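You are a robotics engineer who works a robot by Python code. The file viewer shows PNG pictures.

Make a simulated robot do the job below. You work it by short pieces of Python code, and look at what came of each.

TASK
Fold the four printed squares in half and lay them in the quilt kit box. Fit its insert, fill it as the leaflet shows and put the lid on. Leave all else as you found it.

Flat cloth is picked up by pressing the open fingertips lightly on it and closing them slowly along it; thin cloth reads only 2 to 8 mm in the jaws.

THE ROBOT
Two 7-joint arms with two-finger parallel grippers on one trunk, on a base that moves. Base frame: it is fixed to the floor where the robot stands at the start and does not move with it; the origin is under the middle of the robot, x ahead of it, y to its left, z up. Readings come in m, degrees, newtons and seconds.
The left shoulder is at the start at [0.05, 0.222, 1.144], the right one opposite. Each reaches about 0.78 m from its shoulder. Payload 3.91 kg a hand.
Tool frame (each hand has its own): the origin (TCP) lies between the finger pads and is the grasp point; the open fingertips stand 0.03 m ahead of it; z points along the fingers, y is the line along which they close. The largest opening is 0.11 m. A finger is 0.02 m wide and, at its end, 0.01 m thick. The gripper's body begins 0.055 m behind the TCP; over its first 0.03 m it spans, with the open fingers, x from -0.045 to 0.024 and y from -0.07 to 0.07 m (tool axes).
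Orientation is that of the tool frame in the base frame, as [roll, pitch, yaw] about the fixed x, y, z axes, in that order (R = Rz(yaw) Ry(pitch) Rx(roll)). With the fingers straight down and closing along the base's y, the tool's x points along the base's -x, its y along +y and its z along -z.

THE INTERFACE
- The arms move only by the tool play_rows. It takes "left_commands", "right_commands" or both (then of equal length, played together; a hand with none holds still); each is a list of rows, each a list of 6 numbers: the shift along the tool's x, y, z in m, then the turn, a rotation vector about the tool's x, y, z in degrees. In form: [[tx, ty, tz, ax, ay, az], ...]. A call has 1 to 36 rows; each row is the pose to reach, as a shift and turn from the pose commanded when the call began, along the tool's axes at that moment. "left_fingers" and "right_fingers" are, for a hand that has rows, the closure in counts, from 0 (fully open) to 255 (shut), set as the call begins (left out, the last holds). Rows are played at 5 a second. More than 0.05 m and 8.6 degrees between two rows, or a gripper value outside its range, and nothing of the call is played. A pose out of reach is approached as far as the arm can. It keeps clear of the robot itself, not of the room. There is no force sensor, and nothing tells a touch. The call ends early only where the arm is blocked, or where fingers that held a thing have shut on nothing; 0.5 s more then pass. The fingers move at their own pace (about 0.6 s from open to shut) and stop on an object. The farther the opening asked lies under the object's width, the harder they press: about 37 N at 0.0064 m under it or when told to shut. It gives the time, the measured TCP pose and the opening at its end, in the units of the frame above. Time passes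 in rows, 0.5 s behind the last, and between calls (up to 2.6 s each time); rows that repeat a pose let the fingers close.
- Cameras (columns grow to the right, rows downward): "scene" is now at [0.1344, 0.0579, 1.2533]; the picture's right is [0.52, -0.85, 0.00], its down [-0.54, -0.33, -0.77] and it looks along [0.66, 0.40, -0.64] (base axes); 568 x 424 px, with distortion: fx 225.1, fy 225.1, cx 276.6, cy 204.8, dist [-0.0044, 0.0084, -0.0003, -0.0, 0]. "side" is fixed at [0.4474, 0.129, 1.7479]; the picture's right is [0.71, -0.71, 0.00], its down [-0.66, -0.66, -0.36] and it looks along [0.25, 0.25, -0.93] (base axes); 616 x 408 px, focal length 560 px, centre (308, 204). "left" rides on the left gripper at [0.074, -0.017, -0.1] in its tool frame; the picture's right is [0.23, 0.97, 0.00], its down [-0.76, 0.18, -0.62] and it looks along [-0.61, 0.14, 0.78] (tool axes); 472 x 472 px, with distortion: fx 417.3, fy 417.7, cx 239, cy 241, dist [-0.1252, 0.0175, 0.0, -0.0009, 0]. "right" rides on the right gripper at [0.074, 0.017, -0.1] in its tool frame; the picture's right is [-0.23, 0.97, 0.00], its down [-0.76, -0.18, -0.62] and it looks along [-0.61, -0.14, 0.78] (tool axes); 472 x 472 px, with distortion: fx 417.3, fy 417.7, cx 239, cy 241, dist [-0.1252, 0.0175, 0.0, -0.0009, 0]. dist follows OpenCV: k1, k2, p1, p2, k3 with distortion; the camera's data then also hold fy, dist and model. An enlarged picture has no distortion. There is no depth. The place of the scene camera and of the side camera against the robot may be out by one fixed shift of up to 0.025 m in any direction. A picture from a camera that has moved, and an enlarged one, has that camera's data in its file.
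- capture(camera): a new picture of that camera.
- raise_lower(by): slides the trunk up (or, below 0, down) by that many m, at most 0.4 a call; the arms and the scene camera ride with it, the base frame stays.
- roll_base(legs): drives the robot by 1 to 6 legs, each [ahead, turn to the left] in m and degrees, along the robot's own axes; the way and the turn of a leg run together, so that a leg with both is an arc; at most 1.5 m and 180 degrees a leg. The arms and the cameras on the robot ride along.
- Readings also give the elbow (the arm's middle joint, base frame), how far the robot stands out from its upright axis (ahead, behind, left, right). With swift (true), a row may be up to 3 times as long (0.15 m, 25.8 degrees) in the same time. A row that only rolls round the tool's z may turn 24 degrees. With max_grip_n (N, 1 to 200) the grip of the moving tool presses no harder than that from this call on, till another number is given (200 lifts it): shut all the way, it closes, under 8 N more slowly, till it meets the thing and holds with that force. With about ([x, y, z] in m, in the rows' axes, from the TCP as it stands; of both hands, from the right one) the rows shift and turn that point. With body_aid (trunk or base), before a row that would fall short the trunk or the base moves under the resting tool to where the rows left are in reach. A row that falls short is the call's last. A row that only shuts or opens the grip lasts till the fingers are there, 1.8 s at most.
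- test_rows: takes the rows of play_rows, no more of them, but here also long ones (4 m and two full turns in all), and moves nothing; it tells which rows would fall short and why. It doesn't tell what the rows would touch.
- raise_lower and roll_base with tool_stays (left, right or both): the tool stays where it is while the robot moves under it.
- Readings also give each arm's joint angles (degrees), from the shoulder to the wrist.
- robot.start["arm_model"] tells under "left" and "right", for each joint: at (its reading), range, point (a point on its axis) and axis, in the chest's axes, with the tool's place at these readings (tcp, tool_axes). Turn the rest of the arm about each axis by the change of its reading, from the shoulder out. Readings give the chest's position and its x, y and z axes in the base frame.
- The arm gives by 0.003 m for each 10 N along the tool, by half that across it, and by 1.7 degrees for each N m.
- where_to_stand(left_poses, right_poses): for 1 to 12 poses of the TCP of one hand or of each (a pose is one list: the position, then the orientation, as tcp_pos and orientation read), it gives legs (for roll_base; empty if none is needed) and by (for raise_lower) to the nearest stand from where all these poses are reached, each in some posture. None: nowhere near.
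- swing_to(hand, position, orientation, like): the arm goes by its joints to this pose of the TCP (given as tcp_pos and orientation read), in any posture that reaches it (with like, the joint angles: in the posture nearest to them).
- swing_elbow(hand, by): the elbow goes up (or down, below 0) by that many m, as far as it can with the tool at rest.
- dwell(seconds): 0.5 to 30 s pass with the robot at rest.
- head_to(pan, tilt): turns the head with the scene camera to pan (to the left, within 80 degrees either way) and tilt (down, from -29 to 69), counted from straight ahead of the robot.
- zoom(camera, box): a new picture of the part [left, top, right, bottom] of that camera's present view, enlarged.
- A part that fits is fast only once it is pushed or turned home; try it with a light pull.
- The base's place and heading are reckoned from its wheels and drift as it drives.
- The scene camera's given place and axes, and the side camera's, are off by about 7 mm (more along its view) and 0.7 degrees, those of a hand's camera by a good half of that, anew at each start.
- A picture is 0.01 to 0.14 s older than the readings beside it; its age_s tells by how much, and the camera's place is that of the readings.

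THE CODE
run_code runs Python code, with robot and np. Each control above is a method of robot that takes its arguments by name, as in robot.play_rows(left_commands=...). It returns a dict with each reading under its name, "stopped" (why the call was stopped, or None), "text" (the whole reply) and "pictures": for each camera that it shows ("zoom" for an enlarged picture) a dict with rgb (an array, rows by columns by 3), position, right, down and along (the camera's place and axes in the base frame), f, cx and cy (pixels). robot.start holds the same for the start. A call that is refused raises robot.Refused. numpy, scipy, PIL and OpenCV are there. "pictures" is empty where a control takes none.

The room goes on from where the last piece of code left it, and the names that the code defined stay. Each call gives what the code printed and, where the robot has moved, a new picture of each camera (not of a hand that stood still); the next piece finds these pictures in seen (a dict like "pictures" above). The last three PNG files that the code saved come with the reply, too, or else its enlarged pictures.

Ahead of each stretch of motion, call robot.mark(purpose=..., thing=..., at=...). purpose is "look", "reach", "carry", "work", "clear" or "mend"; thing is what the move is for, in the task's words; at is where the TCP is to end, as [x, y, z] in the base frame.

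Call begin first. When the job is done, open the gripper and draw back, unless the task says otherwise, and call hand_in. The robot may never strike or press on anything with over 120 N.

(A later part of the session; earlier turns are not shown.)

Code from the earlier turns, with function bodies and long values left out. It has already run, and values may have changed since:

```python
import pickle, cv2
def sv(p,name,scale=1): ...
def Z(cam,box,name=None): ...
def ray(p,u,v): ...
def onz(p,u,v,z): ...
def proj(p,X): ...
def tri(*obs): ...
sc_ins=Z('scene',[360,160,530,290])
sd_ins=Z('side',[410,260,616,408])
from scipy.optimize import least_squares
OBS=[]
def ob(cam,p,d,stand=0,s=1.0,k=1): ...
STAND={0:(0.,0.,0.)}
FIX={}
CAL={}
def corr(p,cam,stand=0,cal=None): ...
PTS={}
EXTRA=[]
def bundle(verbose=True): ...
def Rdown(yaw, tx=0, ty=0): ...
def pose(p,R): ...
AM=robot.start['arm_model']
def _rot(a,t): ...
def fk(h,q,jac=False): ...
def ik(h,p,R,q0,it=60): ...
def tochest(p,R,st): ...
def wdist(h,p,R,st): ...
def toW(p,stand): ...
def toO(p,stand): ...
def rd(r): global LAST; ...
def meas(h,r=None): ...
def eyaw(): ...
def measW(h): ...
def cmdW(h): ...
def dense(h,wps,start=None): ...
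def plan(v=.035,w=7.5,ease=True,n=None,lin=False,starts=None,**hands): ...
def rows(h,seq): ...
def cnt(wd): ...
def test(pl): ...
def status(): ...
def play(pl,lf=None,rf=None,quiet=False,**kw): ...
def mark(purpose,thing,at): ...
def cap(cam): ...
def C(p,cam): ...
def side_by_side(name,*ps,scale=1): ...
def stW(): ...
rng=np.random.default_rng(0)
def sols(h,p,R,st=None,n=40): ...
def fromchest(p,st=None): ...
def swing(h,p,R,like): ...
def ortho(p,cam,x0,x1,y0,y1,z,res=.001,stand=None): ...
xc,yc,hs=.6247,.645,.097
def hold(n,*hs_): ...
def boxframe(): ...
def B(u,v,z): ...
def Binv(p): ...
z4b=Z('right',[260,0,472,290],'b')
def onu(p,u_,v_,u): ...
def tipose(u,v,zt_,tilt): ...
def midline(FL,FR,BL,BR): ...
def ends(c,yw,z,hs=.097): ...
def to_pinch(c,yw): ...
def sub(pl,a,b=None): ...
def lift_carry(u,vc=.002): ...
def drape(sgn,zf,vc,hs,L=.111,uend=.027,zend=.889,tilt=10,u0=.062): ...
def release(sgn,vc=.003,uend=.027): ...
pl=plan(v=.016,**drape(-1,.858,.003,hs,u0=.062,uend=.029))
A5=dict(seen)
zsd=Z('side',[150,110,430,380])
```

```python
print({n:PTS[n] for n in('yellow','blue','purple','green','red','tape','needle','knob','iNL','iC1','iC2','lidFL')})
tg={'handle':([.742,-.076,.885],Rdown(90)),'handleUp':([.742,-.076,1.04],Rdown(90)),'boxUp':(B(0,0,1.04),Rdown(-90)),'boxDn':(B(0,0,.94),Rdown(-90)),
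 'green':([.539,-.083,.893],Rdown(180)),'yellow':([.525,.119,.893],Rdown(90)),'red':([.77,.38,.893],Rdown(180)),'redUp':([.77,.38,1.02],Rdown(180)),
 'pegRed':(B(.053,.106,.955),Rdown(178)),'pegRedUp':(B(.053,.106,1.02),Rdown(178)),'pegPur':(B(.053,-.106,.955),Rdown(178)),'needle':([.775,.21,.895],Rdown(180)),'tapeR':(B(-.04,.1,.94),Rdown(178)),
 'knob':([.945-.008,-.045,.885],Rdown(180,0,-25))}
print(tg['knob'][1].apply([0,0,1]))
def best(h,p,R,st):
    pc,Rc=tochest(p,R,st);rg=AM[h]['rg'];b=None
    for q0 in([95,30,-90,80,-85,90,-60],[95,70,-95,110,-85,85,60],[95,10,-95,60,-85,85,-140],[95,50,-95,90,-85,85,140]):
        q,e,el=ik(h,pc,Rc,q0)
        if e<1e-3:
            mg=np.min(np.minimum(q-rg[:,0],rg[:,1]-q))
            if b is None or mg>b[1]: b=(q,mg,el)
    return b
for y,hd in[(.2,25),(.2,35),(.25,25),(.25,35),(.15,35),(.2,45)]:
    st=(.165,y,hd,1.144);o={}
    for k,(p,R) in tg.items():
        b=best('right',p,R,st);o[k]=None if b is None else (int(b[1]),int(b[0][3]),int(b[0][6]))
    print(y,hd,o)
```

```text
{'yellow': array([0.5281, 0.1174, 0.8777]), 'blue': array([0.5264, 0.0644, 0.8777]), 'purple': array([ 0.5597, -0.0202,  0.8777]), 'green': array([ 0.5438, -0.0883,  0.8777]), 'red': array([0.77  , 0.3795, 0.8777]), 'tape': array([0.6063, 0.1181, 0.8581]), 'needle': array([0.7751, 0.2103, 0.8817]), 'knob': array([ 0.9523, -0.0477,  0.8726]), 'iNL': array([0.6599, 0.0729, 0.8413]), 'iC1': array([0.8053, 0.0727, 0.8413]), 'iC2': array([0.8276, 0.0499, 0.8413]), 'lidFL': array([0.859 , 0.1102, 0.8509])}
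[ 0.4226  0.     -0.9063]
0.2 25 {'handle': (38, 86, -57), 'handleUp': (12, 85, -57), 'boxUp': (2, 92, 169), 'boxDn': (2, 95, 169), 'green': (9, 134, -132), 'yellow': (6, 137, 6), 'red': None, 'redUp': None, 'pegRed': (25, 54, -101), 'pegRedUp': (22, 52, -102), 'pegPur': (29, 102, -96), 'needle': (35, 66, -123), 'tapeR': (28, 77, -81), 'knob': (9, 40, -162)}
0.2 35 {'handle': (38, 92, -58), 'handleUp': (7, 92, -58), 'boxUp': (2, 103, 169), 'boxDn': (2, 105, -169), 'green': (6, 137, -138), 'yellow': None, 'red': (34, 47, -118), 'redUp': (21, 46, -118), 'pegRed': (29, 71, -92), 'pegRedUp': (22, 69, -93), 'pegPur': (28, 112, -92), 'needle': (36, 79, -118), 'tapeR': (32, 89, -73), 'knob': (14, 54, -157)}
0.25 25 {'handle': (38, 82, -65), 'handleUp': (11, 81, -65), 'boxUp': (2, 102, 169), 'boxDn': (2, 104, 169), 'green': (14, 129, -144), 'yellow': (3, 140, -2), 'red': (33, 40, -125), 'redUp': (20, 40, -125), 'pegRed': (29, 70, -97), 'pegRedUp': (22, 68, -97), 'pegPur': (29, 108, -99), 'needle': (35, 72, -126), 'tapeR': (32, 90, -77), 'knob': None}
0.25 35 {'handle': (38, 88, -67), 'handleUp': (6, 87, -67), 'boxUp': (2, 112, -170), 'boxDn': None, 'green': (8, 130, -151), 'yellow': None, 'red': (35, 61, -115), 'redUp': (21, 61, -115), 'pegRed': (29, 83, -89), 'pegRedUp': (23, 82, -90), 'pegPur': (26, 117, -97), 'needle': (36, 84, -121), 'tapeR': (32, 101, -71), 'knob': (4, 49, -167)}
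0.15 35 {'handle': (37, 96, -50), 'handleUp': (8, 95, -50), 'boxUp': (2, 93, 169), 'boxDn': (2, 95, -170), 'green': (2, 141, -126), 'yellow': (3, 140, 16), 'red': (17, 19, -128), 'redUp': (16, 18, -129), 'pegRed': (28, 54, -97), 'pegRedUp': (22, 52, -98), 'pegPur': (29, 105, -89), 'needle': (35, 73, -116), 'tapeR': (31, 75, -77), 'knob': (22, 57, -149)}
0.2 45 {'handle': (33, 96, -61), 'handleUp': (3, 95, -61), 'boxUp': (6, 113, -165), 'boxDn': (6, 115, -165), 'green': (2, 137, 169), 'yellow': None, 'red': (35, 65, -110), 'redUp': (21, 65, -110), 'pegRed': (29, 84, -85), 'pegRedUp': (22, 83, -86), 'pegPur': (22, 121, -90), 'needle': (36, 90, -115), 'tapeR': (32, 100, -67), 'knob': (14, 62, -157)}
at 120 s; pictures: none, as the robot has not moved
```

```python
tg={'handle':([.742,-.076,.885],Rdown(-90)),'handleUp':([.742,-.076,1.02],Rdown(-90)),'boxUp':(B(0,0,1.02),Rdown(88)),
 'green':([.544,-.088,.893],Rdown(150)),'greenUp':([.544,-.088,1.0],Rdown(150)),'yellow':([.528,.117,.893],Rdown(90)),'yellowUp':([.528,.117,1.02],Rdown(90)),'blue':([.526,.064,.893],Rdown(90)),'red':([.77,.38,.893],Rdown(180)),
 'pegRedUp':(B(.053,.106,1.02),Rdown(178)),'knob':([.952-.01,-.048,.885],Rdown(180,0,-35))}
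for x,y,hd,z in[(.165,.2,20,1.144),(.165,.22,20,1.19),(.165,.2,25,1.19),(.145,.22,25,1.19),(.145,.2,30,1.19),(.165,.25,20,1.19),(.165,.25,15,1.144),(.13,.22,30,1.144)]:
    st=(x,y,hd,z);o={}
    for k,(p,R) in tg.items():
        b=best('right',p,R,st);o[k]=None if b is None else (int(b[1]),int(b[0][3]),int(b[0][6]))
    print(st,o)
```

```text
(0.165, 0.2, 20, 1.144) {'handle': (37, 82, 122), 'handleUp': (17, 82, 121), 'boxUp': (26, 88, 1), 'green': (13, 130, -101), 'greenUp': (12, 131, -101), 'yellow': (11, 132, 3), 'yellowUp': (11, 132, 2), 'blue': (7, 136, -4), 'red': None, 'pegRedUp': (14, 41, -108), 'knob': (16, 44, -155)}
(0.165, 0.22, 20, 1.19) {'handle': (44, 78, 118), 'handleUp': (23, 82, 119), 'boxUp': (30, 93, 2), 'green': (17, 126, -104), 'greenUp': (13, 130, -107), 'yellow': (12, 131, 1), 'yellowUp': (8, 135, 0), 'blue': (9, 134, -7), 'red': None, 'pegRedUp': (21, 51, -104), 'knob': (8, 35, -163)}
(0.165, 0.2, 25, 1.19) {'handle': (44, 83, 122), 'handleUp': (22, 88, 122), 'boxUp': (30, 95, 5), 'green': (13, 130, -101), 'greenUp': (9, 134, -104), 'yellow': (10, 133, 7), 'yellowUp': (5, 138, 4), 'blue': (6, 137, -2), 'red': None, 'pegRedUp': (25, 54, -101), 'knob': (19, 46, -152)}
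(0.145, 0.22, 25, 1.19) {'handle': (44, 76, 115), 'handleUp': (22, 80, 116), 'boxUp': (30, 94, 1), 'green': (19, 124, -107), 'greenUp': (15, 128, -110), 'yellow': (12, 131, 0), 'yellowUp': (8, 135, -2), 'blue': (9, 134, -10), 'red': None, 'pegRedUp': (26, 54, -104), 'knob': (2, 30, -169)}
(0.145, 0.2, 30, 1.19) {'handle': (43, 81, 119), 'handleUp': (21, 85, 119), 'boxUp': (30, 96, 4), 'green': (16, 127, -105), 'greenUp': (11, 132, -108), 'yellow': (10, 133, 3), 'yellowUp': (5, 138, 1), 'blue': (7, 136, -5), 'red': None, 'pegRedUp': (26, 57, -101), 'knob': (14, 42, -157)}
(0.165, 0.25, 20, 1.19) {'handle': (44, 75, 113), 'handleUp': (23, 80, 114), 'boxUp': (30, 99, 2), 'green': (20, 123, -111), 'greenUp': (16, 127, -114), 'yellow': (10, 133, -3), 'yellowUp': (6, 137, -5), 'blue': (8, 135, -13), 'red': None, 'pegRedUp': (27, 62, -101), 'knob': None}
(0.165, 0.25, 15, 1.144) {'handle': (37, 73, 113), 'handleUp': (17, 74, 113), 'boxUp': (26, 92, -2), 'green': (20, 123, -111), 'greenUp': (15, 124, -111), 'yellow': (11, 132, -5), 'yellowUp': (11, 132, -6), 'blue': (9, 134, -15), 'red': None, 'pegRedUp': (18, 51, -107), 'knob': None}
(0.13, 0.22, 30, 1.144) {'handle': (37, 78, 114), 'handleUp': (14, 78, 114), 'boxUp': (25, 96, 0), 'green': (17, 126, -112), 'greenUp': (11, 126, -112), 'yellow': (8, 135, -3), 'yellowUp': (8, 135, -4), 'blue': (6, 137, -14), 'red': None, 'pegRedUp': (22, 57, -103), 'knob': (5, 37, -166)}
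at 120 s; pictures: none, as the robot has not moved
```

```python
park=fromchest(np.array([.30,.33,-.04]));print(park,stW())
pl=plan(left=[([.56,.55,1.07],Rdown(100)),(park,Rdown(140))]);test(pl)
mark('clear','printed squares',park)
play(pl,lf=.11)
s=stW();dy=s[1]-.225
mark('reach','insert',[.72,.22,1.03])
r=robot.roll_base(legs=[[0,90-s[2]],[-dy,0],[0,22-90]]);rd(r);print(r['text'])
```

```text
[0.528  0.7873 1.1046] (np.float64(0.1678570070612383), np.float64(0.524311657936759), np.float64(-11.590306565064266), np.float64(1.1445999999999998))
every row is in reach
  left W [0.5284 0.7877 1.1048] err [0.4 0.4 0.2] rot [ 0.1 -0.1 -0.1] w 0.1097 q [131.1, 80.8, -100.8, 123.8, 113.0, -110.6, 18.6] elb z 1.185
  right W [0.6302 0.2291 1.0298] err [-0.5  0.1 -0.2] rot [-0.1 -0.1 -0. ] w 0.0164 q [101.6, 36.6, -93.5, 81.6, -81.4, 94.7, -54.8] elb z 1.193
  t 122.9 chest z 1.144 stopped None
clock: 132.2
left_tcp_pos: [0.2998, 0.6492, 1.1041]
left_orientation: [180.0, 0.0, 175.6]
left_width: 0.1097
left_joint angles: [130.9, 80.7, -100.6, 124.0, 112.9, -110.6, 18.6]
left_elbow: [0.047, 0.736, 1.185]
right_tcp_pos: [0.7076, 0.2544, 1.0295]
right_orientation: [179.9, 0.1, 123.7]
right_width: 0.0164
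right_joint angles: [101.5, 36.7, -93.5, 81.6, -81.5, 94.7, -54.8]
right_elbow: [0.586, -0.006, 1.193]
trunk travel left (down, up): [-0.386, 0.096]
robot x, y, heading: [0.1612, 0.2245, 24.0]
stands out: [0.57, 0.29, 0.58, 0.45]
chest position: [0.1597, 0.2258, 1.144]
chest axes: [[0.9147, 0.4042, 0.0], [-0.4042, 0.9147, -0.0002], [-0.0001, 0.0002, 1.0]]
head pan, tilt: [8.1, 38.0]
at 132 s; pictures: scene, right, left, side
```

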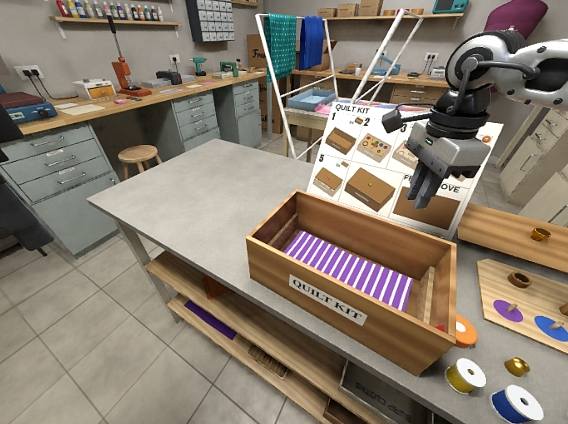

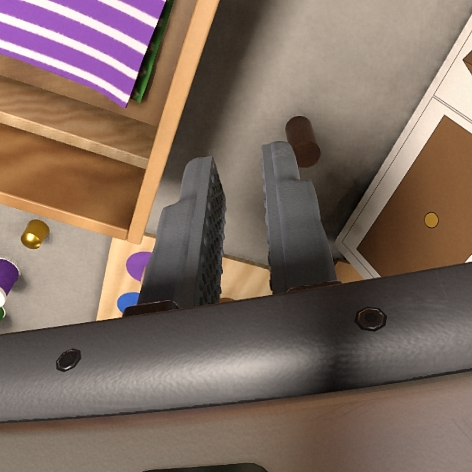

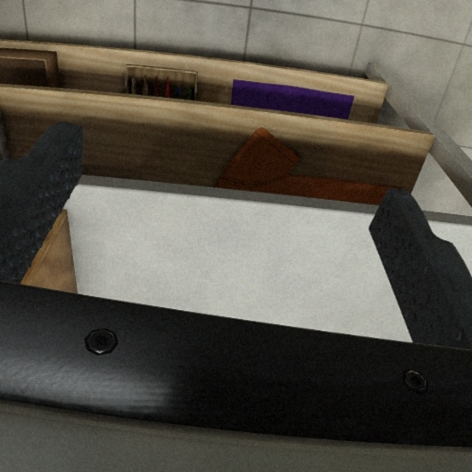

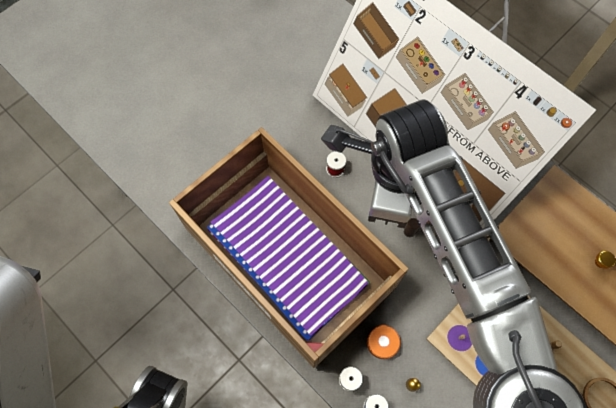

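```python
A6=dict(seen)
z6r=Z('right',[0,100,200,300]);z6s=Z('scene',[230,180,470,385])
robot.mark(purpose='look',thing='insert',at=[0.7076,0.2544,1.0295])
r=robot.head_to(pan=-36,tilt=42);rd(r)
STAND[2]=(0.1612,0.2245,24.0);ST=2;CAL[('st',2)]=CAL[('st',1)].copy()
CMD={h:meas(h) for h in('left','right')}
sv(z6r,'a');sv(z6s,'b');sv(cap('scene'),'c',2)
```

```text
at 134 s; pictures: scene, side, a.png, b.png, c.png
```

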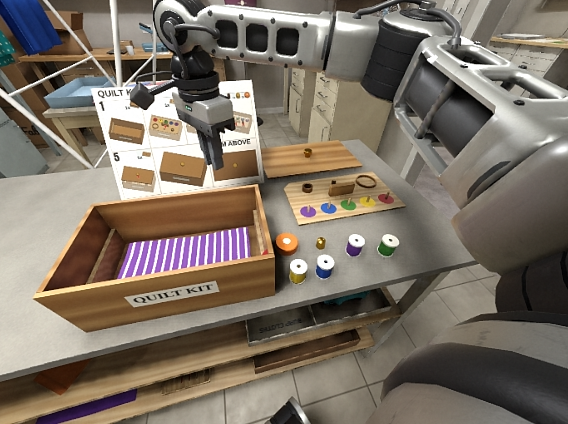

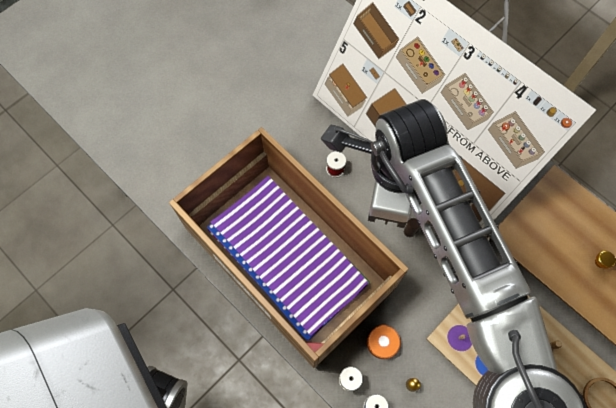

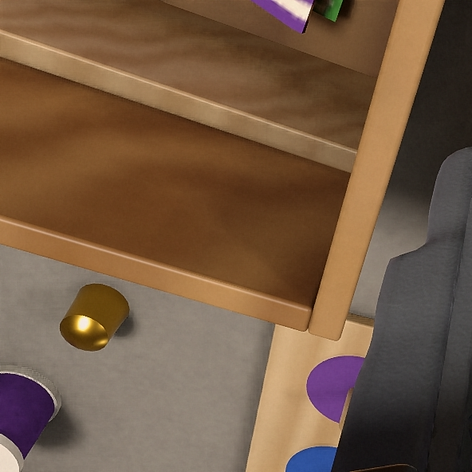

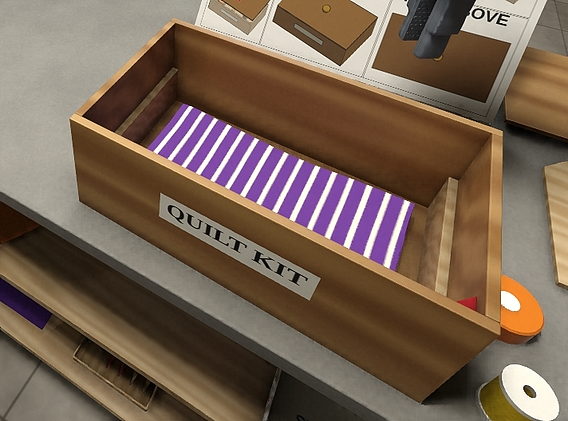

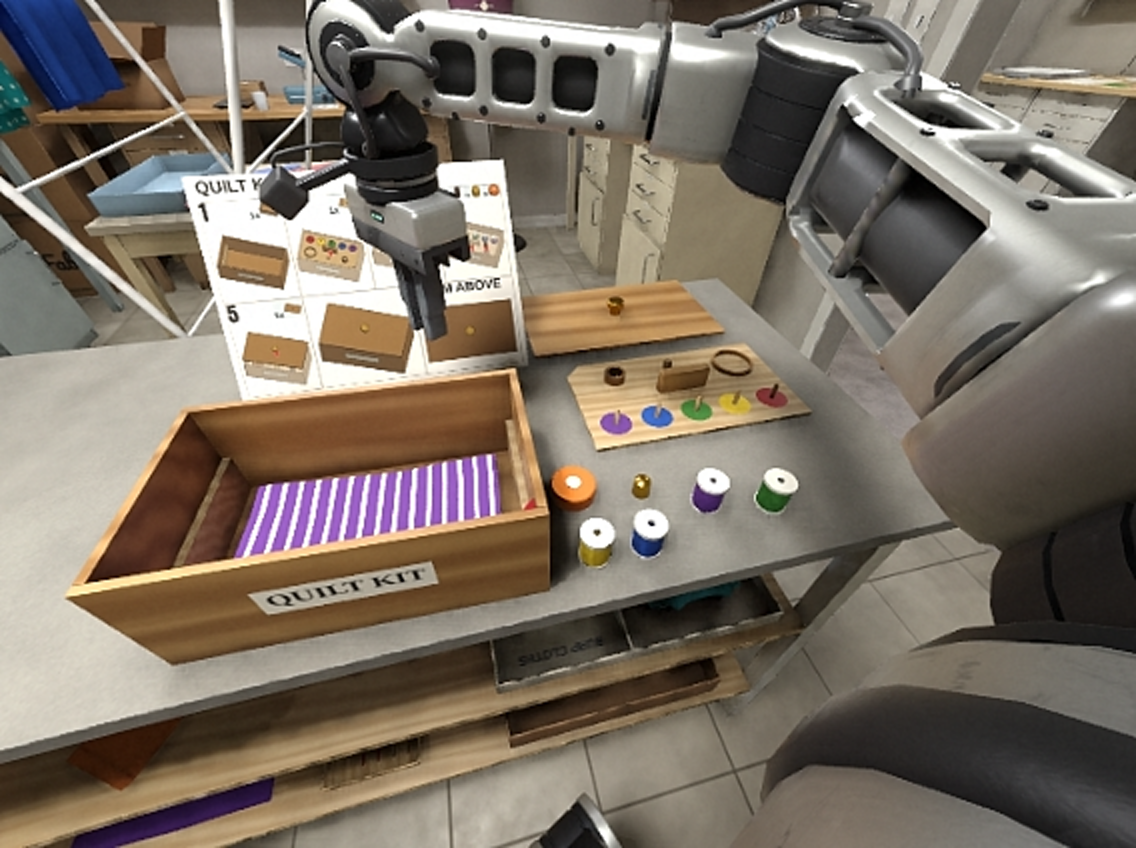

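```python
A7=cap('scene')
z7a=Z('scene',[278,160,412,235],'a');z7b=Z('scene',[262,215,408,305],'b');z7c=Z('scene',[255,125,370,190],'c')
```

```text
at 134 s; pictures: a.png, b.png, c.png
```

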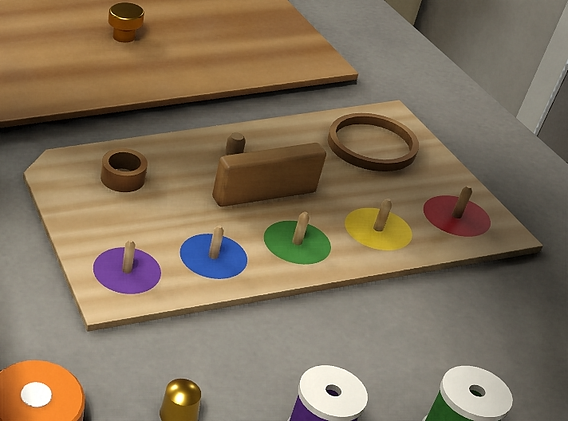

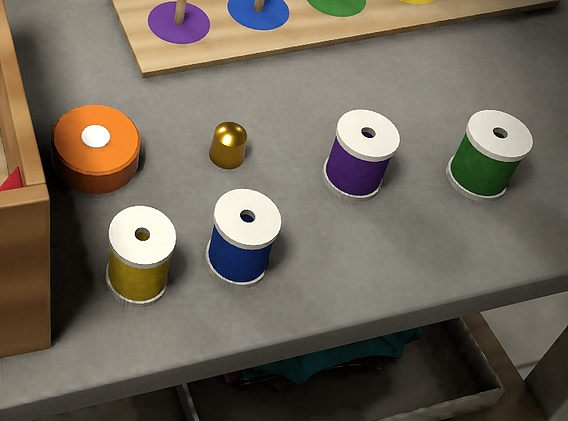

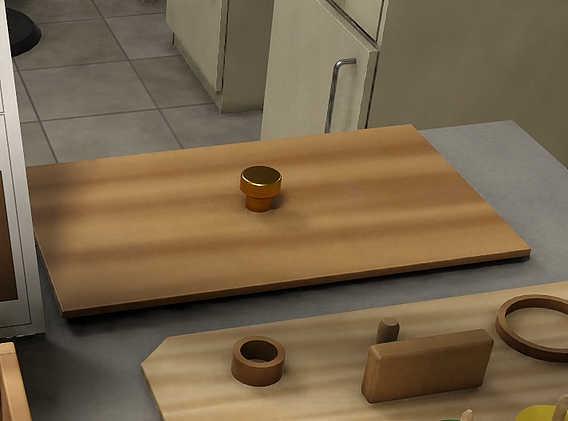

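```python
ob('scene',z7a,dict(iNL=(87,325),iNR=(543,246),iFR=(401,101),iC1=(25,174),iC2=(47,150),dP=(127,270),dB=(214,256),dG=(297,242),dY=(378,229),dR=(457,215),ringS=(124,160),ringL=(373,136),post=(235,137),knob=(126,10),lidFR=(358,75)),stand=2,s=1.5)
ob('scene',z7b,dict(tape=(96,135),yellow=(142,234),blue=(247,215),purple=(368,132),green=(500,132),bFR0=(50,347)),stand=2,s=1.2)
ob('scene',z7c,dict(lidFL=(62,311),lidFR=(532,250),lidBR=(413,124),knob=(261,175)),stand=2,s=2)
ob('scene',z6s,dict(bFL=(70,119),bBL=(175,18),bBR=(504,130),bFR=(499,333),bFL0=(79,200),bFR0=(422,403),lTL=(160,193),lTR=(321,278),lBL=(160,218),lBR=(309,301),ledgeRBi=(449,176)),stand=2,s=1.5)
ob('scene',A7,dict(bFL=(66,597),bBL=(182,411),bBR=(515,369),bFL0=(171,664)),stand=2,k=2,s=.8)
ob('right',z6r,dict(bBR=(339,342),ledgeRBi=(357,150)),stand=2,s=2)
ob('right',A6['right'],dict(needle=(308,153)),stand=2,s=1.5)
ob('side',sd_ins,dict(dP=(187,215),dB=(264,287),dG=(345,361),ringS=(324,137),post=(455,233)),s=1.5)
ob('scene',sc_ins,dict(dP=(106,159),dB=(177,183),dG=(255,209),dR=(431,266),iNR=(501,322),iFR=(471,182),ringS=(159,105)),s=1.5)
ob('right',z4b,dict(dP=(207,350),dB=(216,410),ringS=(341,364)),stand=1,s=1.5)
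EXTRA.append(lambda P:[(P[n][2]-P['iNL'][2])/.0003 for n in('iNR','iFR','dP','dB','dG','dY','dR')]+[(P[n][2]-P['lidFL'][2])/.0003 for n in('lidFR','lidBR')]+[(P['ringL'][2]-P['iNL'][2]-.007)/.002])
bundle(False);BC,BY=boxframe();print(BC,BY)
for k in CAL: print(k,CAL[k])
for n in('iNL','iNR','iFR','iC1','iC2','dP','dB','dG','dY','dR','ringS','ringL','post','lidFL','lidFR','lidBR','knob','yellow','blue','purple','green','red','tape','needle'): print(n,PTS[n])
print(stW())
```

```text
res scene bFL [-1.9 -2.4]
cost 94.64560000762387
[0.5999 0.3239 0.9605] -1.8882199963066828
scene [-0.0001  0.0005 -0.0003  0.0023  0.0003 -0.0027]
side [-0.002  -0.002  -0.0019 -0.0018  0.0038  0.0026]
left [ 0.0001 -0.0001 -0.0026 -0.0036  0.0006  0.0037]
right [-0.0018  0.0032 -0.0053 -0.0013 -0.0015 -0.0083]
shift [-0.0034 -0.0043 -0.0032]
('st', 1) [ 0.0268  0.0088 -0.0042]
('st', 2) [ 0.0095  0.0016 -0.0233]
iNL [0.6594 0.073  0.8435]
iNR [ 0.6588 -0.2259  0.8435]
iFR [ 0.8256 -0.2274  0.8435]
iC1 [0.8044 0.0725 0.8433]
iC2 [0.8268 0.0498 0.8433]
dP [0.6972 0.0355 0.8435]
dB [ 0.6968 -0.0208  0.8435]
dG [ 0.697  -0.0773  0.8435]
dY [ 0.6967 -0.1335  0.8435]
dR [ 0.6971 -0.1907  0.8435]
ringS [0.7832 0.0094 0.8577]
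ringL [ 0.7809 -0.1763  0.8505]
post [ 0.7919 -0.076   0.8582]
lidFL [0.8589 0.1092 0.8508]
lidFR [ 0.8555 -0.2068  0.8508]
lidBR [ 1.0429 -0.21    0.8508]
knob [ 0.9507 -0.0487  0.8749]
yellow [0.5281 0.1174 0.8779]
blue [0.5264 0.0644 0.8779]
purple [ 0.5599 -0.0199  0.8778]
green [ 0.5436 -0.0882  0.8779]
red [0.7702 0.379  0.878 ]
tape [0.6067 0.1181 0.8583]
needle [0.7754 0.2099 0.882 ]
(np.float64(0.16928747974914793), np.float64(0.22727149030184107), np.float64(22.665432793543552), np.float64(1.1439999999999997))
at 134 s; pictures: none, as the robot has not moved
```

```python
def hires(cam,box=None,n=3):
    W_,H_={'right':(472,472),'left':(472,472),'scene':(568,424),'side':(616,408)}[cam]
    l,t,r_,b=box or (0,0,W_,H_);ts=[]
    xs=np.linspace(l,r_,n+1);ys=np.linspace(t,b,n+1);m=.06*(r_-l)/n
    for i in range(n):
        for j in range(n): ts.append(Z(cam,[max(0,xs[i]-m),max(0,ys[j]-m),min(W_,xs[i+1]+m),min(H_,ys[j+1]+m)]))
    f=np.median([p['f'] for p in ts])
    x0=min(-p['cx']/p['f'] for p in ts);x1=max((p['rgb'].shape[1]-1-p['cx'])/p['f'] for p in ts)
    y0=min(-p['cy']/p['f'] for p in ts);y1=max((p['rgb'].shape[0]-1-p['cy'])/p['f'] for p in ts)
    Wd,Hd=int((x1-x0)*f),int((y1-y0)*f);acc=np.zeros((Hd,Wd,3));wt=np.zeros((Hd,Wd))
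    for p in ts:
        s=f/p['f'];M=np.array([[s,0,-x0*f-p['cx']*s],[0,s,-y0*f-p['cy']*s]]);h_,w_=p['rgb'].shape[:2]
        ww=np.minimum.outer(np.minimum(np.arange(h_),np.arange(h_)[::-1]),np.minimum(np.arange(w_),np.arange(w_)[::-1])).astype('f4')
        a=cv2.warpAffine(p['rgb'],M,(Wd,Hd),flags=cv2.INTER_CUBIC);w2=cv2.warpAffine(ww,M,(Wd,Hd))
        acc+=a*w2[...,None];wt+=w2
    q={k:ts[0][k] for k in('position','right','down','along')};q.update(f=f,cx=-x0*f,cy=-y0*f,rgb=(acc/np.maximum(wt,1e-6)[...,None]).astype('u1'))
    q['tool']={h:meas(h) for h in('left','right')};q['stand']=ST
    return q
HC=(PTS['iNL']+PTS['iFR'])/2;print(HC)
full=plan(right=[([.725,.11,1.015],Rdown(50)),([.738,-.02,.985],Rdown(-20)),([HC[0],HC[1],.95],Rdown(-90)),[HC[0],HC[1],.88]]);test(full)
mark('reach','insert',[HC[0],HC[1],.88])
play(plan(w=8.2,right=[([.725,.11,1.015],Rdown(50))]),rf=.05)
H1=hires('right',(0,0,472,330));sv(H1,'a')
play(plan(w=8.2,right=[([.738,-.02,.985],Rdown(-20))]))
H2=hires('right',(0,0,472,330));sv(H2,'b')
play(plan(w=8.2,right=[([HC[0],HC[1],.95],Rdown(-90))]))
H3=hires('right',(0,0,472,330));sv(H3,'c')
```

```text
[ 0.7425 -0.0772  0.8435]
right hand would fall short: row 25, 26, 27, 28, 29, 30, 31, 32 (row 25: joint 7 at its end (1 is at the shoulder); short by 0.004 m and 96.0 degrees; another posture of the arm reaches the last pose; with body_aid the robot looks for a place from which the rows are in reach)
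  left W [0.3193 0.6473 1.1041] err [-0.1  0.  -0.1] rot [0. 0. 0.] w 0.1097 q [130.8, 80.8, -100.7, 124.1, 112.8, -110.5, 18.6] elb z 1.186
  right W [0.7246 0.11   1.0148] err [-0.4  0.  -0.2] rot [ 0.1  0.2 -0.2] w 0.0502 q [103.3, 58.4, -97.1, 92.5, -82.8, 93.8, 6.3] elb z 1.182
  t 136.3 chest z 1.145 stopped None
  left W [0.3194 0.6474 1.1041] err [ 0.   0.1 -0.1] rot [0. 0. 0.] w 0.1097 q [130.8, 80.8, -100.6, 124.1, 112.8, -110.5, 18.6] elb z 1.186
  right W [ 0.7382 -0.0201  0.9849] err [ 0.2 -0.1 -0.1] rot [-0.1 -0.1  0. ] w 0.0502 q [100.2, 74.2, -97.1, 89.7, -87.2, 92.9, 57.8] elb z 1.16
  t 138.9 chest z 1.145 stopped None
  left W [0.3194 0.6473 1.1042] err [0. 0. 0.] rot [0. 0. 0.] w 0.1097 q [130.9, 80.6, -100.5, 123.9, 113.0, -110.7, 18.7] elb z 1.185
  right W [ 0.7429 -0.0777  0.9497] err [ 0.5 -0.5 -0.3] rot [-0.1  0.1 -0.1] w 0.0502 q [99.7, 79.0, -102.2, 85.1, -87.9, 87.6, 118.3] elb z 1.152
  t 141.4 chest z 1.1432 stopped None
at 141 s; pictures: scene, right, side, a.png, b.png, c.png
```

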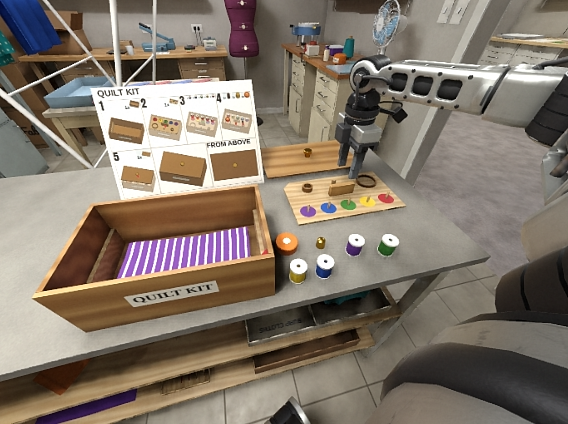

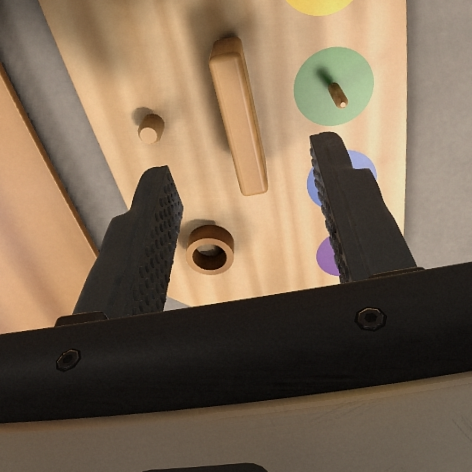

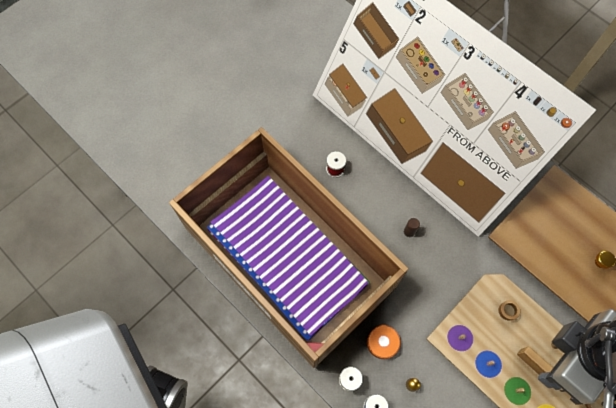

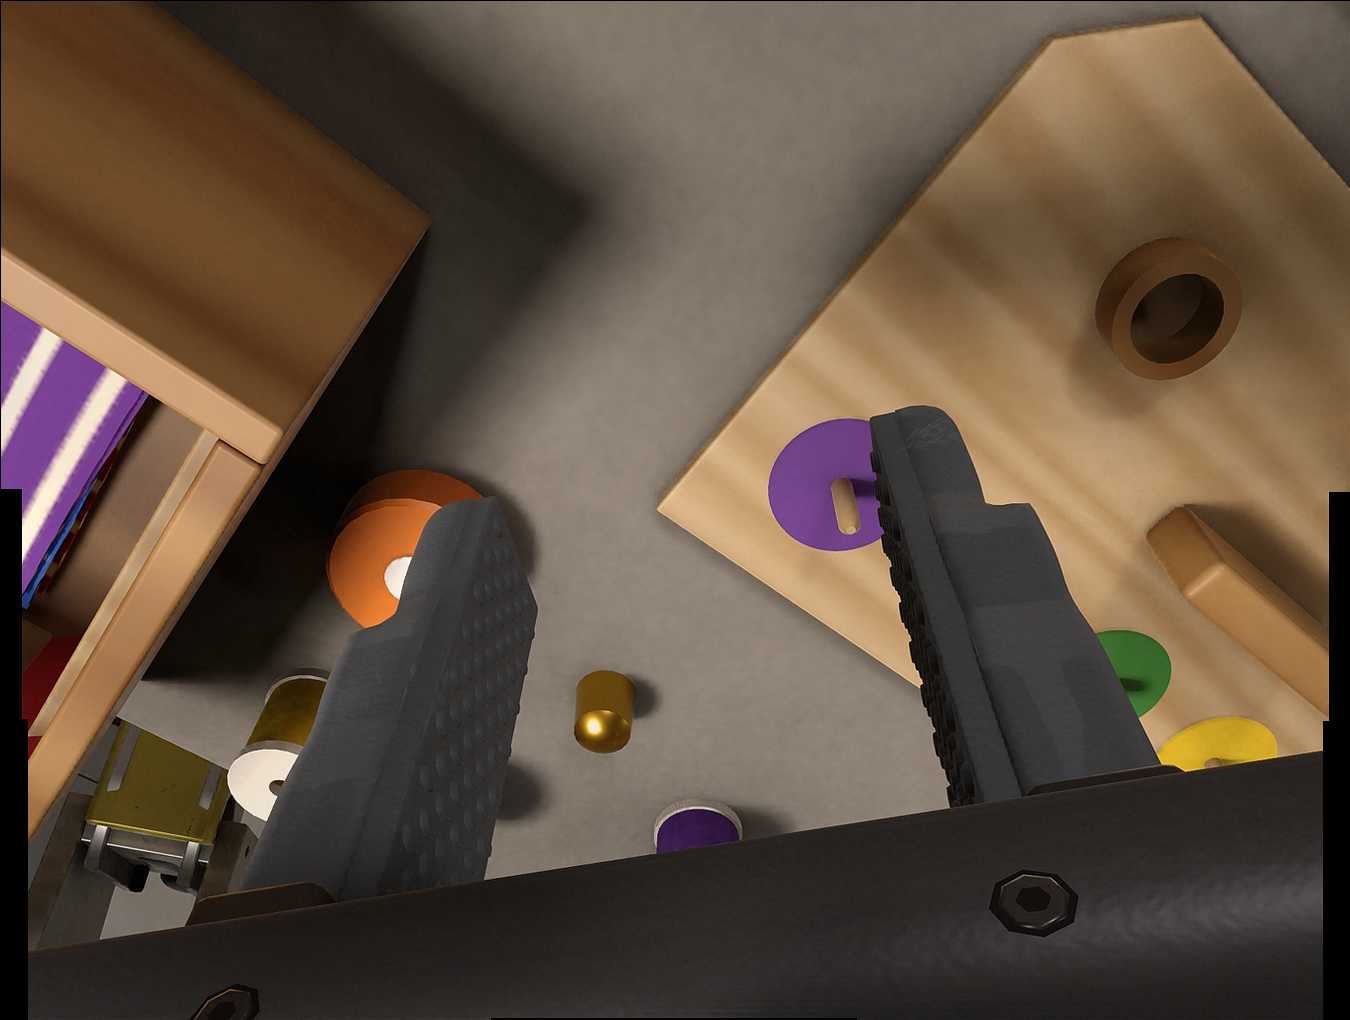

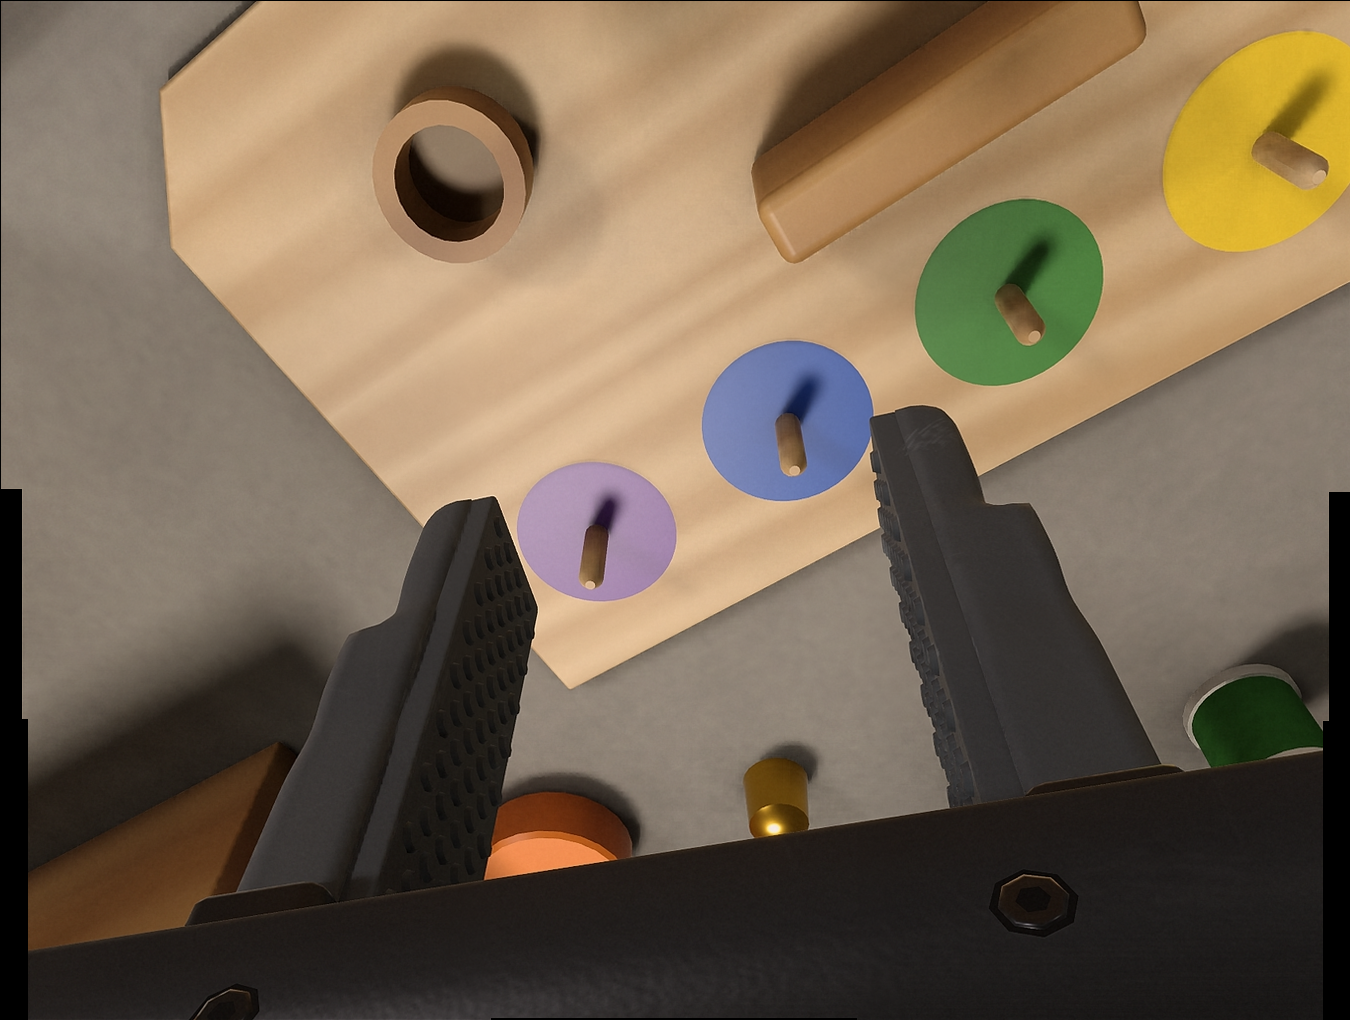

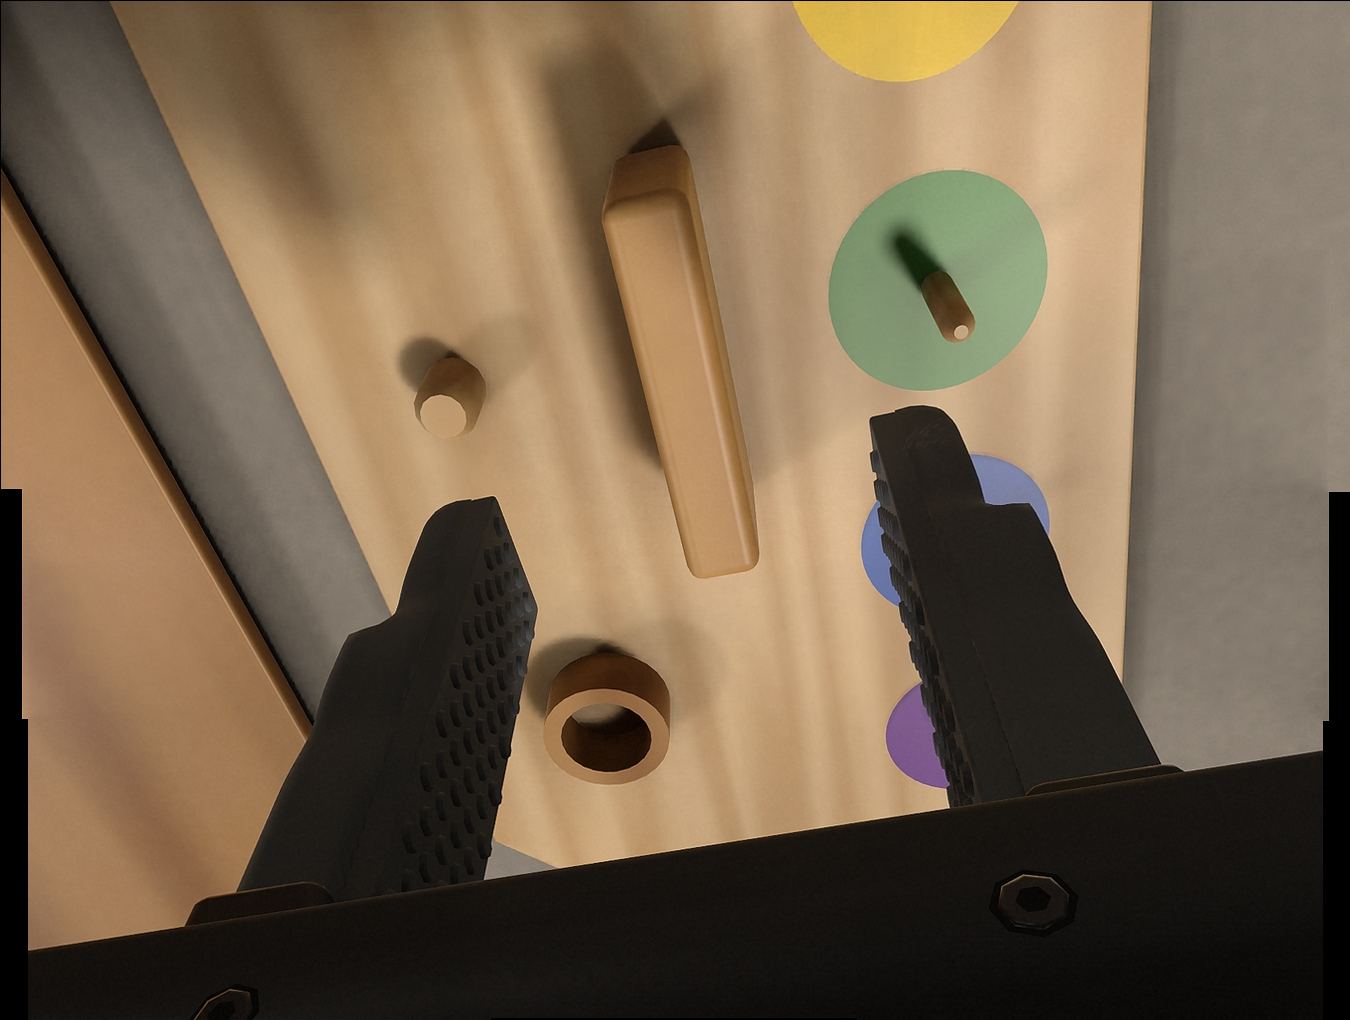

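```python
def backz(q,uv,z):
    uv=np.asarray(uv,float);d=((uv[:,0]-q['cx'])/q['f'])[:,None]*q['right']+((uv[:,1]-q['cy'])/q['f'])[:,None]*q['down']+q['along']
    return q['position']+d*((z-q['position'][2])/d[:,2])[:,None]
def fitcirc(P,it=400,tol=.00025,rr=None):
    P=P[:,:2];bs=None
    def f(Q):
        A=np.c_[2*Q,np.ones(len(Q))];s=np.linalg.lstsq(A,(Q**2).sum(1),rcond=None)[0];return s[:2],np.sqrt(max(1e-12,s[2]+s[:2]@s[:2]))
    for _ in range(it):
        c,r=f(P[rng.choice(len(P),3,replace=False)])
        if rr and not rr[0]<r<rr[1]: continue
        m=np.abs(np.linalg.norm(P-c,axis=1)-r)<tol
        if bs is None or m.sum()>bs.sum(): bs=m
    for _ in range(3):
        c,r=f(P[bs]);bs=np.abs(np.linalg.norm(P-c,axis=1)-r)<tol
    return c,r,bs.mean()
def edgecirc(p,cam,c0,r0,z,band=.003,stand=None,n=180,tol=.00025,show=None):
    # radial search for the strongest colour edge round a level circle
    q=corr(p,cam,p.get('stand',ST) if stand is None else stand);im=cv2.GaussianBlur(p['rgb'].astype('f4'),(0,0),1.0)
    rs=np.linspace(r0-band,r0+band,61);th=np.linspace(0,2*np.pi,n,endpoint=False)
    P=np.stack([c0[0]+np.outer(np.cos(th),rs),c0[1]+np.outer(np.sin(th),rs),np.full((n,61),z)],-1)
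    uv=proj(q,P.reshape(-1,3)).reshape(n,61,2).astype('f4');s=cv2.remap(im,uv[...,0],uv[...,1],cv2.INTER_LINEAR,borderMode=cv2.BORDER_REPLICATE)
    g=np.linalg.norm(s[:,2:]-s[:,:-2],axis=2);k=g.argmax(1)+1;E=P[np.arange(n),k];ok=g.max(1)>.25*np.median(g.max(1))
    c,r,fr=fitcirc(E[ok],tol=tol,rr=(r0-band,r0+band))
    if show is not None:
        for a in proj(q,np.c_[c[0]+r*np.cos(th[::4]),c[1]+r*np.sin(th[::4]),np.full(len(th[::4]),z)]): cv2.circle(show,(int(round(a[0])),int(round(a[1]))),1,(0,255,255),-1)
    return np.r_[c,z],r,fr,tuple(proj(q,np.r_[c,z])[0])
for H,nm,names in[(H1,'H1',['dP']),(H2,'H2',['dP','dB','dG','dY']),(H3,'H3',['dG'])]:
    d={}
    for n in names:
        c,r,fr,uv=edgecirc(H,'right',PTS[n],.0175,PTS[n][2],band=.004);print(nm,n,c,round(r,4),round(fr,2),np.round(uv,1));d[n]=uv
    c,r,fr,uv=edgecirc(H,'right',PTS['ringS'],.0095,PTS['ringS'][2],band=.0025);print(nm,'ringS',c,round(r,4),round(fr,2),np.round(uv,1));d['ringS']=uv
    H['auto']=d
```

```text
H1 dP [0.6954 0.036  0.8435] 0.0206 0.43 [841.5 486.9]
H1 ringS [0.782  0.0088 0.8577] 0.0107 1.0 [1176.3  319.1]
H2 dP [0.6956 0.0375 0.8435] 0.0206 0.84 [596.4 534.2]
H2 dB [ 0.6955 -0.0189  0.8435] 0.0206 0.79 [786.9 424.2]
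H2 dG [ 0.6953 -0.0754  0.8435] 0.0206 0.87 [1007.7  296.7]
H2 dY [ 0.6956 -0.1319  0.8435] 0.0204 0.67 [1266.4  145.7]
H2 ringS [0.7823 0.0101 0.8577] 0.0108 1.0 [448.9 184.6]
H3 dG [ 0.6972 -0.0751  0.8435] 0.0206 0.9 [936.5 286.3]
H3 ringS [0.7846 0.0092 0.8577] 0.0107 0.94 [606.2 738.3]
at 141 s; pictures: none, as the robot has not moved
```

```python
def intool(H,h='right'):
    p,R=H['tool'][h];q={k:H[k] for k in('f','cx','cy')};q['position']=R.inv().apply(H['position']-p)
    for k in('right','down','along'): q[k]=R.inv().apply(H[k])
    return q
for H in(H1,H2,H3): q=intool(H);print(q['position'],q['right'],q['along'],H['f'])
TC=intool(H3)
for k in('position','right','down','along'): TC[k]=np.mean([intool(H)[k] for H in(H1,H2,H3)],0)
def bundle(verbose=False,skip=()):
    OB=[o for o in OBS if not any(o[1] is s for s in skip)]
    names=sorted({o[3] for o in OB});stands=sorted({o[2] for o in OB}-{0})
    for n in names:
        if n not in PTS:
            oo=[(corr(o[1],o[0],o[2]),o[4],o[5]) for o in OB if o[3]==n]
            PTS[n]=FIX[n][0].copy() if n in FIX else (tri(*oo)[0] if len(oo)>1 else onz(*oo[0],0.86))
    cams=['scene','side','left','right'];groups={}
    for o in OB: groups.setdefault((o[0],id(o[1]),o[2]),[]).append(o)
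    G=[(c,oo[0][1],s,np.array([names.index(o[3]) for o in oo]),np.array([[o[4],o[5]] for o in oo]),np.array([[o[6]] for o in oo])) for (c,_,s),oo in groups.items()]
    nuis=[g[1] for g in G if g[0] in('left','right') and 'tool' in g[1]];ni={id(p):i for i,p in enumerate(nuis)}
    k0=27+3*len(stands);k1=k0+6*len(nuis)
    def un(x):
        cal={c:x[6*i:6*i+6] for i,c in enumerate(cams)};cal['shift']=x[24:27]
        for i,s in enumerate(stands): cal[('st',s)]=x[27+3*i:30+3*i]
        return cal,x[k0:k1].reshape(-1,6),x[k1:].reshape(-1,3)
    def res(x,det=False):
        cal,NU,PA=un(x);P=dict(zip(names,PA));r=[];D=[]
        for c,p,s,ix,uv,sg in G:
            if id(p) in ni: cc=dict(cal);cc[c]=cal[c]+NU[ni[id(p)]]
            else: cc=cal
            e=proj(corr(p,c,s,cc),PA[ix])-uv;r.append((e/sg).ravel())
            if det: D+=[(c,names[i],ee,s_[0]) for i,ee,s_ in zip(ix,e,sg)]
        if det: return D
        for c in cams:
            f=1 if c in('scene','side') else .55
            r+=[cal[c][:3]/(np.array([.004,.004,.007])*f),cal[c][3:]/(np.radians(.5)*f)]
        r.append(cal['shift']/.012);r.append((NU/np.r_[[.0004]*3,[np.radians(.1)]*3]).ravel())
        for s in stands: r.append(cal[('st',s)]/[.03,.03,.04])
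        for n,(X,sg) in FIX.items():
            if n in P: r.append((P[n]-X)/sg)
        for f in EXTRA: r.append(np.atleast_1d(f(P)))
        return np.concatenate(r)
    x0=np.concatenate([CAL[c] for c in cams]+[CAL['shift']]+[CAL.get(('st',s),np.zeros(3)) for s in stands]+[p.get('nu',np.zeros(6)) for p in nuis]+[PTS[n] for n in names])
    so=least_squares(res,x0,loss='soft_l1',f_scale=2,x_scale=0.01,max_nfev=25)
    cal,NU,PA=un(so.x);CAL.update(cal);PTS.update(dict(zip(names,PA)))
    for p,v in zip(nuis,NU): p['nu']=v
    for c,n,e,s in res(so.x,True):
        if np.linalg.norm(e)>2.5*s: print('  res',c,n,e.round(1))
    print('cost',so.cost)
ob('right',H1,dict(H1['auto'],iNL=(657,510),iC1=(1052,40),iC2=(1201,16),pP=(851,529)),stand=2,s=1.2)
ob('right',H1,dict(bBR=(283,431),bBR0=(432,217)),stand=2,s=3)
ob('right',H2,dict(H2['auto'],iC2=(160,92),iC1=(172,247),iNL=(569,689),pP=(590,585),pB=(794,470),pG=(1034,337),pY=(1320,175)),stand=2,s=1.2)
ob('right',H2,dict(bBR0=(277,742)),stand=2,s=3)
ob('right',H3,dict(H3['auto'],post=(442,416),pG=(961,332)),stand=2,s=1.2)
ob('right',TC,dict(fA=(496,497),fB=(538,607),fC=(869,418)),stand=0,s=2)
FIX['fA']=(np.array([.009,-.0251,.03]),np.array([.001,.001,.0005]));FIX['fB']=(np.array([-.009,-.0251,.03]),np.array([.001,.001,.0005]));FIX['fC']=(np.array([.009,.0251,.03]),np.array([.001,.001,.0005]))
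EXTRA.append(lambda P:np.r_[(P['fA']-P['fC']*[1,-1,1])/.0001,(P['fA']-P['fB']*[-1,1,1])/.0003,[(P['p'+k][i]-P['d'+k][i])/.0001 for k in'PBGY' for i in(0,1)],[(P['p'+k][2]-P['pP'][2])/.0001 for k in'BGY'],(P['bBR0'][2]-.8402)/.0005])
import time;t=time.time();bundle();print(time.time()-t)
BC,BY=boxframe();print(BC,BY)
for k in CAL: print(k,CAL[k])
for n in('iNL','iNR','iFR','iC1','iC2','dP','dB','dG','dY','dR','pP','ringS','ringL','post','fA','fB'): print(n,PTS[n])
print([H['nu'] for H in(H1,H2,H3)]);status()
```

```text
[ 0.0737  0.0177 -0.0989] [-0.2293  0.9734  0.0001] [-0.6062 -0.143   0.7824] 1090.1
[ 0.0739  0.0172 -0.0987] [-0.2276  0.9738  0.001 ] [-0.607  -0.1427  0.7819] 1090.1
[ 0.0738  0.0168 -0.0987] [-0.2283  0.9736  0.0002] [-0.6078 -0.1426  0.7812] 1090.1
  res scene bFL [-1.9 -2.4]
  res scene bFL [ 3.6 -1.3]
cost 108.94837399967538
9.088785409927368
[0.5999 0.324  0.9609] -1.8936133479413626
scene [-0.0002  0.0004 -0.0002  0.0021  0.0001 -0.0029]
side [-0.0021 -0.0017 -0.0016 -0.0019  0.0034  0.0034]
left [ 0.0003 -0.0001 -0.0028 -0.0037  0.0006  0.0034]
right [-0.0005  0.0036 -0.0058 -0.0005 -0.0043 -0.0088]
shift [-0.0031 -0.0043 -0.003 ]
('st', 1) [ 0.0265  0.0091 -0.005 ]
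('st', 2) [ 0.009   0.0016 -0.0237]
iNL [0.6587 0.073  0.8449]
iNR [ 0.6578 -0.2248  0.8449]
iFR [ 0.824  -0.2262  0.8449]
iC1 [0.8039 0.0726 0.8445]
iC2 [0.8259 0.0507 0.8446]
dP [0.696  0.0363 0.845 ]
dB [ 0.6958 -0.0199  0.8449]
dG [ 0.6954 -0.076   0.845 ]
dY [ 0.6956 -0.1324  0.8448]
dR [ 0.6959 -0.1896  0.8449]
pP [0.696  0.0363 0.869 ]
ringS [0.7822 0.009  0.8586]
ringL [ 0.7794 -0.1751  0.8519]
post [ 0.7922 -0.0763  0.8572]
fA [ 0.0096 -0.0259  0.0301]
fB [-0.0094 -0.0259  0.0301]
[array([-0.    , -0.0001,  0.0001,  0.0005, -0.0001, -0.0004]), array([-0.0001, -0.0001, -0.0002,  0.0007, -0.0006,  0.0004]), array([ 0.0003, -0.0002, -0.0001,  0.0003,  0.0024, -0.0013])]
  left W [0.3191 0.6472 1.1042] err [0. 0. 0.] rot [0. 0. 0.] w 0.1097 q [130.9, 80.6, -100.5, 123.9, 113.0, -110.7, 18.7] elb z 1.185
  right W [ 0.7424 -0.0779  0.9497] err [ 0.5 -0.5 -0.3] rot [-0.1  0.1 -0.1] w 0.0502 q [99.7, 79.0, -102.2, 85.1, -87.9, 87.6, 118.3] elb z 1.152
  t 141.4 chest z 1.1432 stopped None
at 141 s; pictures: none, as the robot has not moved
```

```python
def corrH(H,cam='right'):
    cc=dict(CAL)
    if 'nu' in H: cc[cam]=CAL[cam]+H['nu']
    return corr(H,cam,H['stand'],cc)
q3=corrH(H3);q2=corrH(H2)
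print('handle base',backz(q3,[(615,158),(686,147)],.845))
for z in(.870,.873,.876): print(z,backz(q3,[(648,197),(724,575),(604,215),(689,565),(692,205),(758,555)],z)[:,:2].round(4).tolist(),backz(q2,[(776,235),(1143,20)],z)[:,:2].round(4).tolist())
IC=(PTS['iNL']+PTS['iFR'])/2;print(IC)
```

```text
handle base [[ 0.7491 -0.1108  0.845 ]
 [ 0.7364 -0.1098  0.845 ]]
0.87 [[0.7427, -0.1091], [0.7449, -0.0371], [0.7503, -0.108], [0.7512, -0.0409], [0.7361, -0.1064], [0.7374, -0.0402]] [[0.7418, -0.0416], [0.7382, -0.1126]]
0.873 [[0.7424, -0.1098], [0.7446, -0.039], [0.7499, -0.1087], [0.7508, -0.0427], [0.7359, -0.1071], [0.7372, -0.042]] [[0.7426, -0.0419], [0.7391, -0.1119]]
0.876 [[0.7421, -0.1105], [0.7443, -0.0409], [0.7495, -0.1095], [0.7504, -0.0445], [0.7358, -0.1079], [0.7371, -0.0438]] [[0.7434, -0.0422], [0.74, -0.1112]]
[ 0.7413 -0.0766  0.8449]
at 141 s; pictures: none, as the robot has not moved
```

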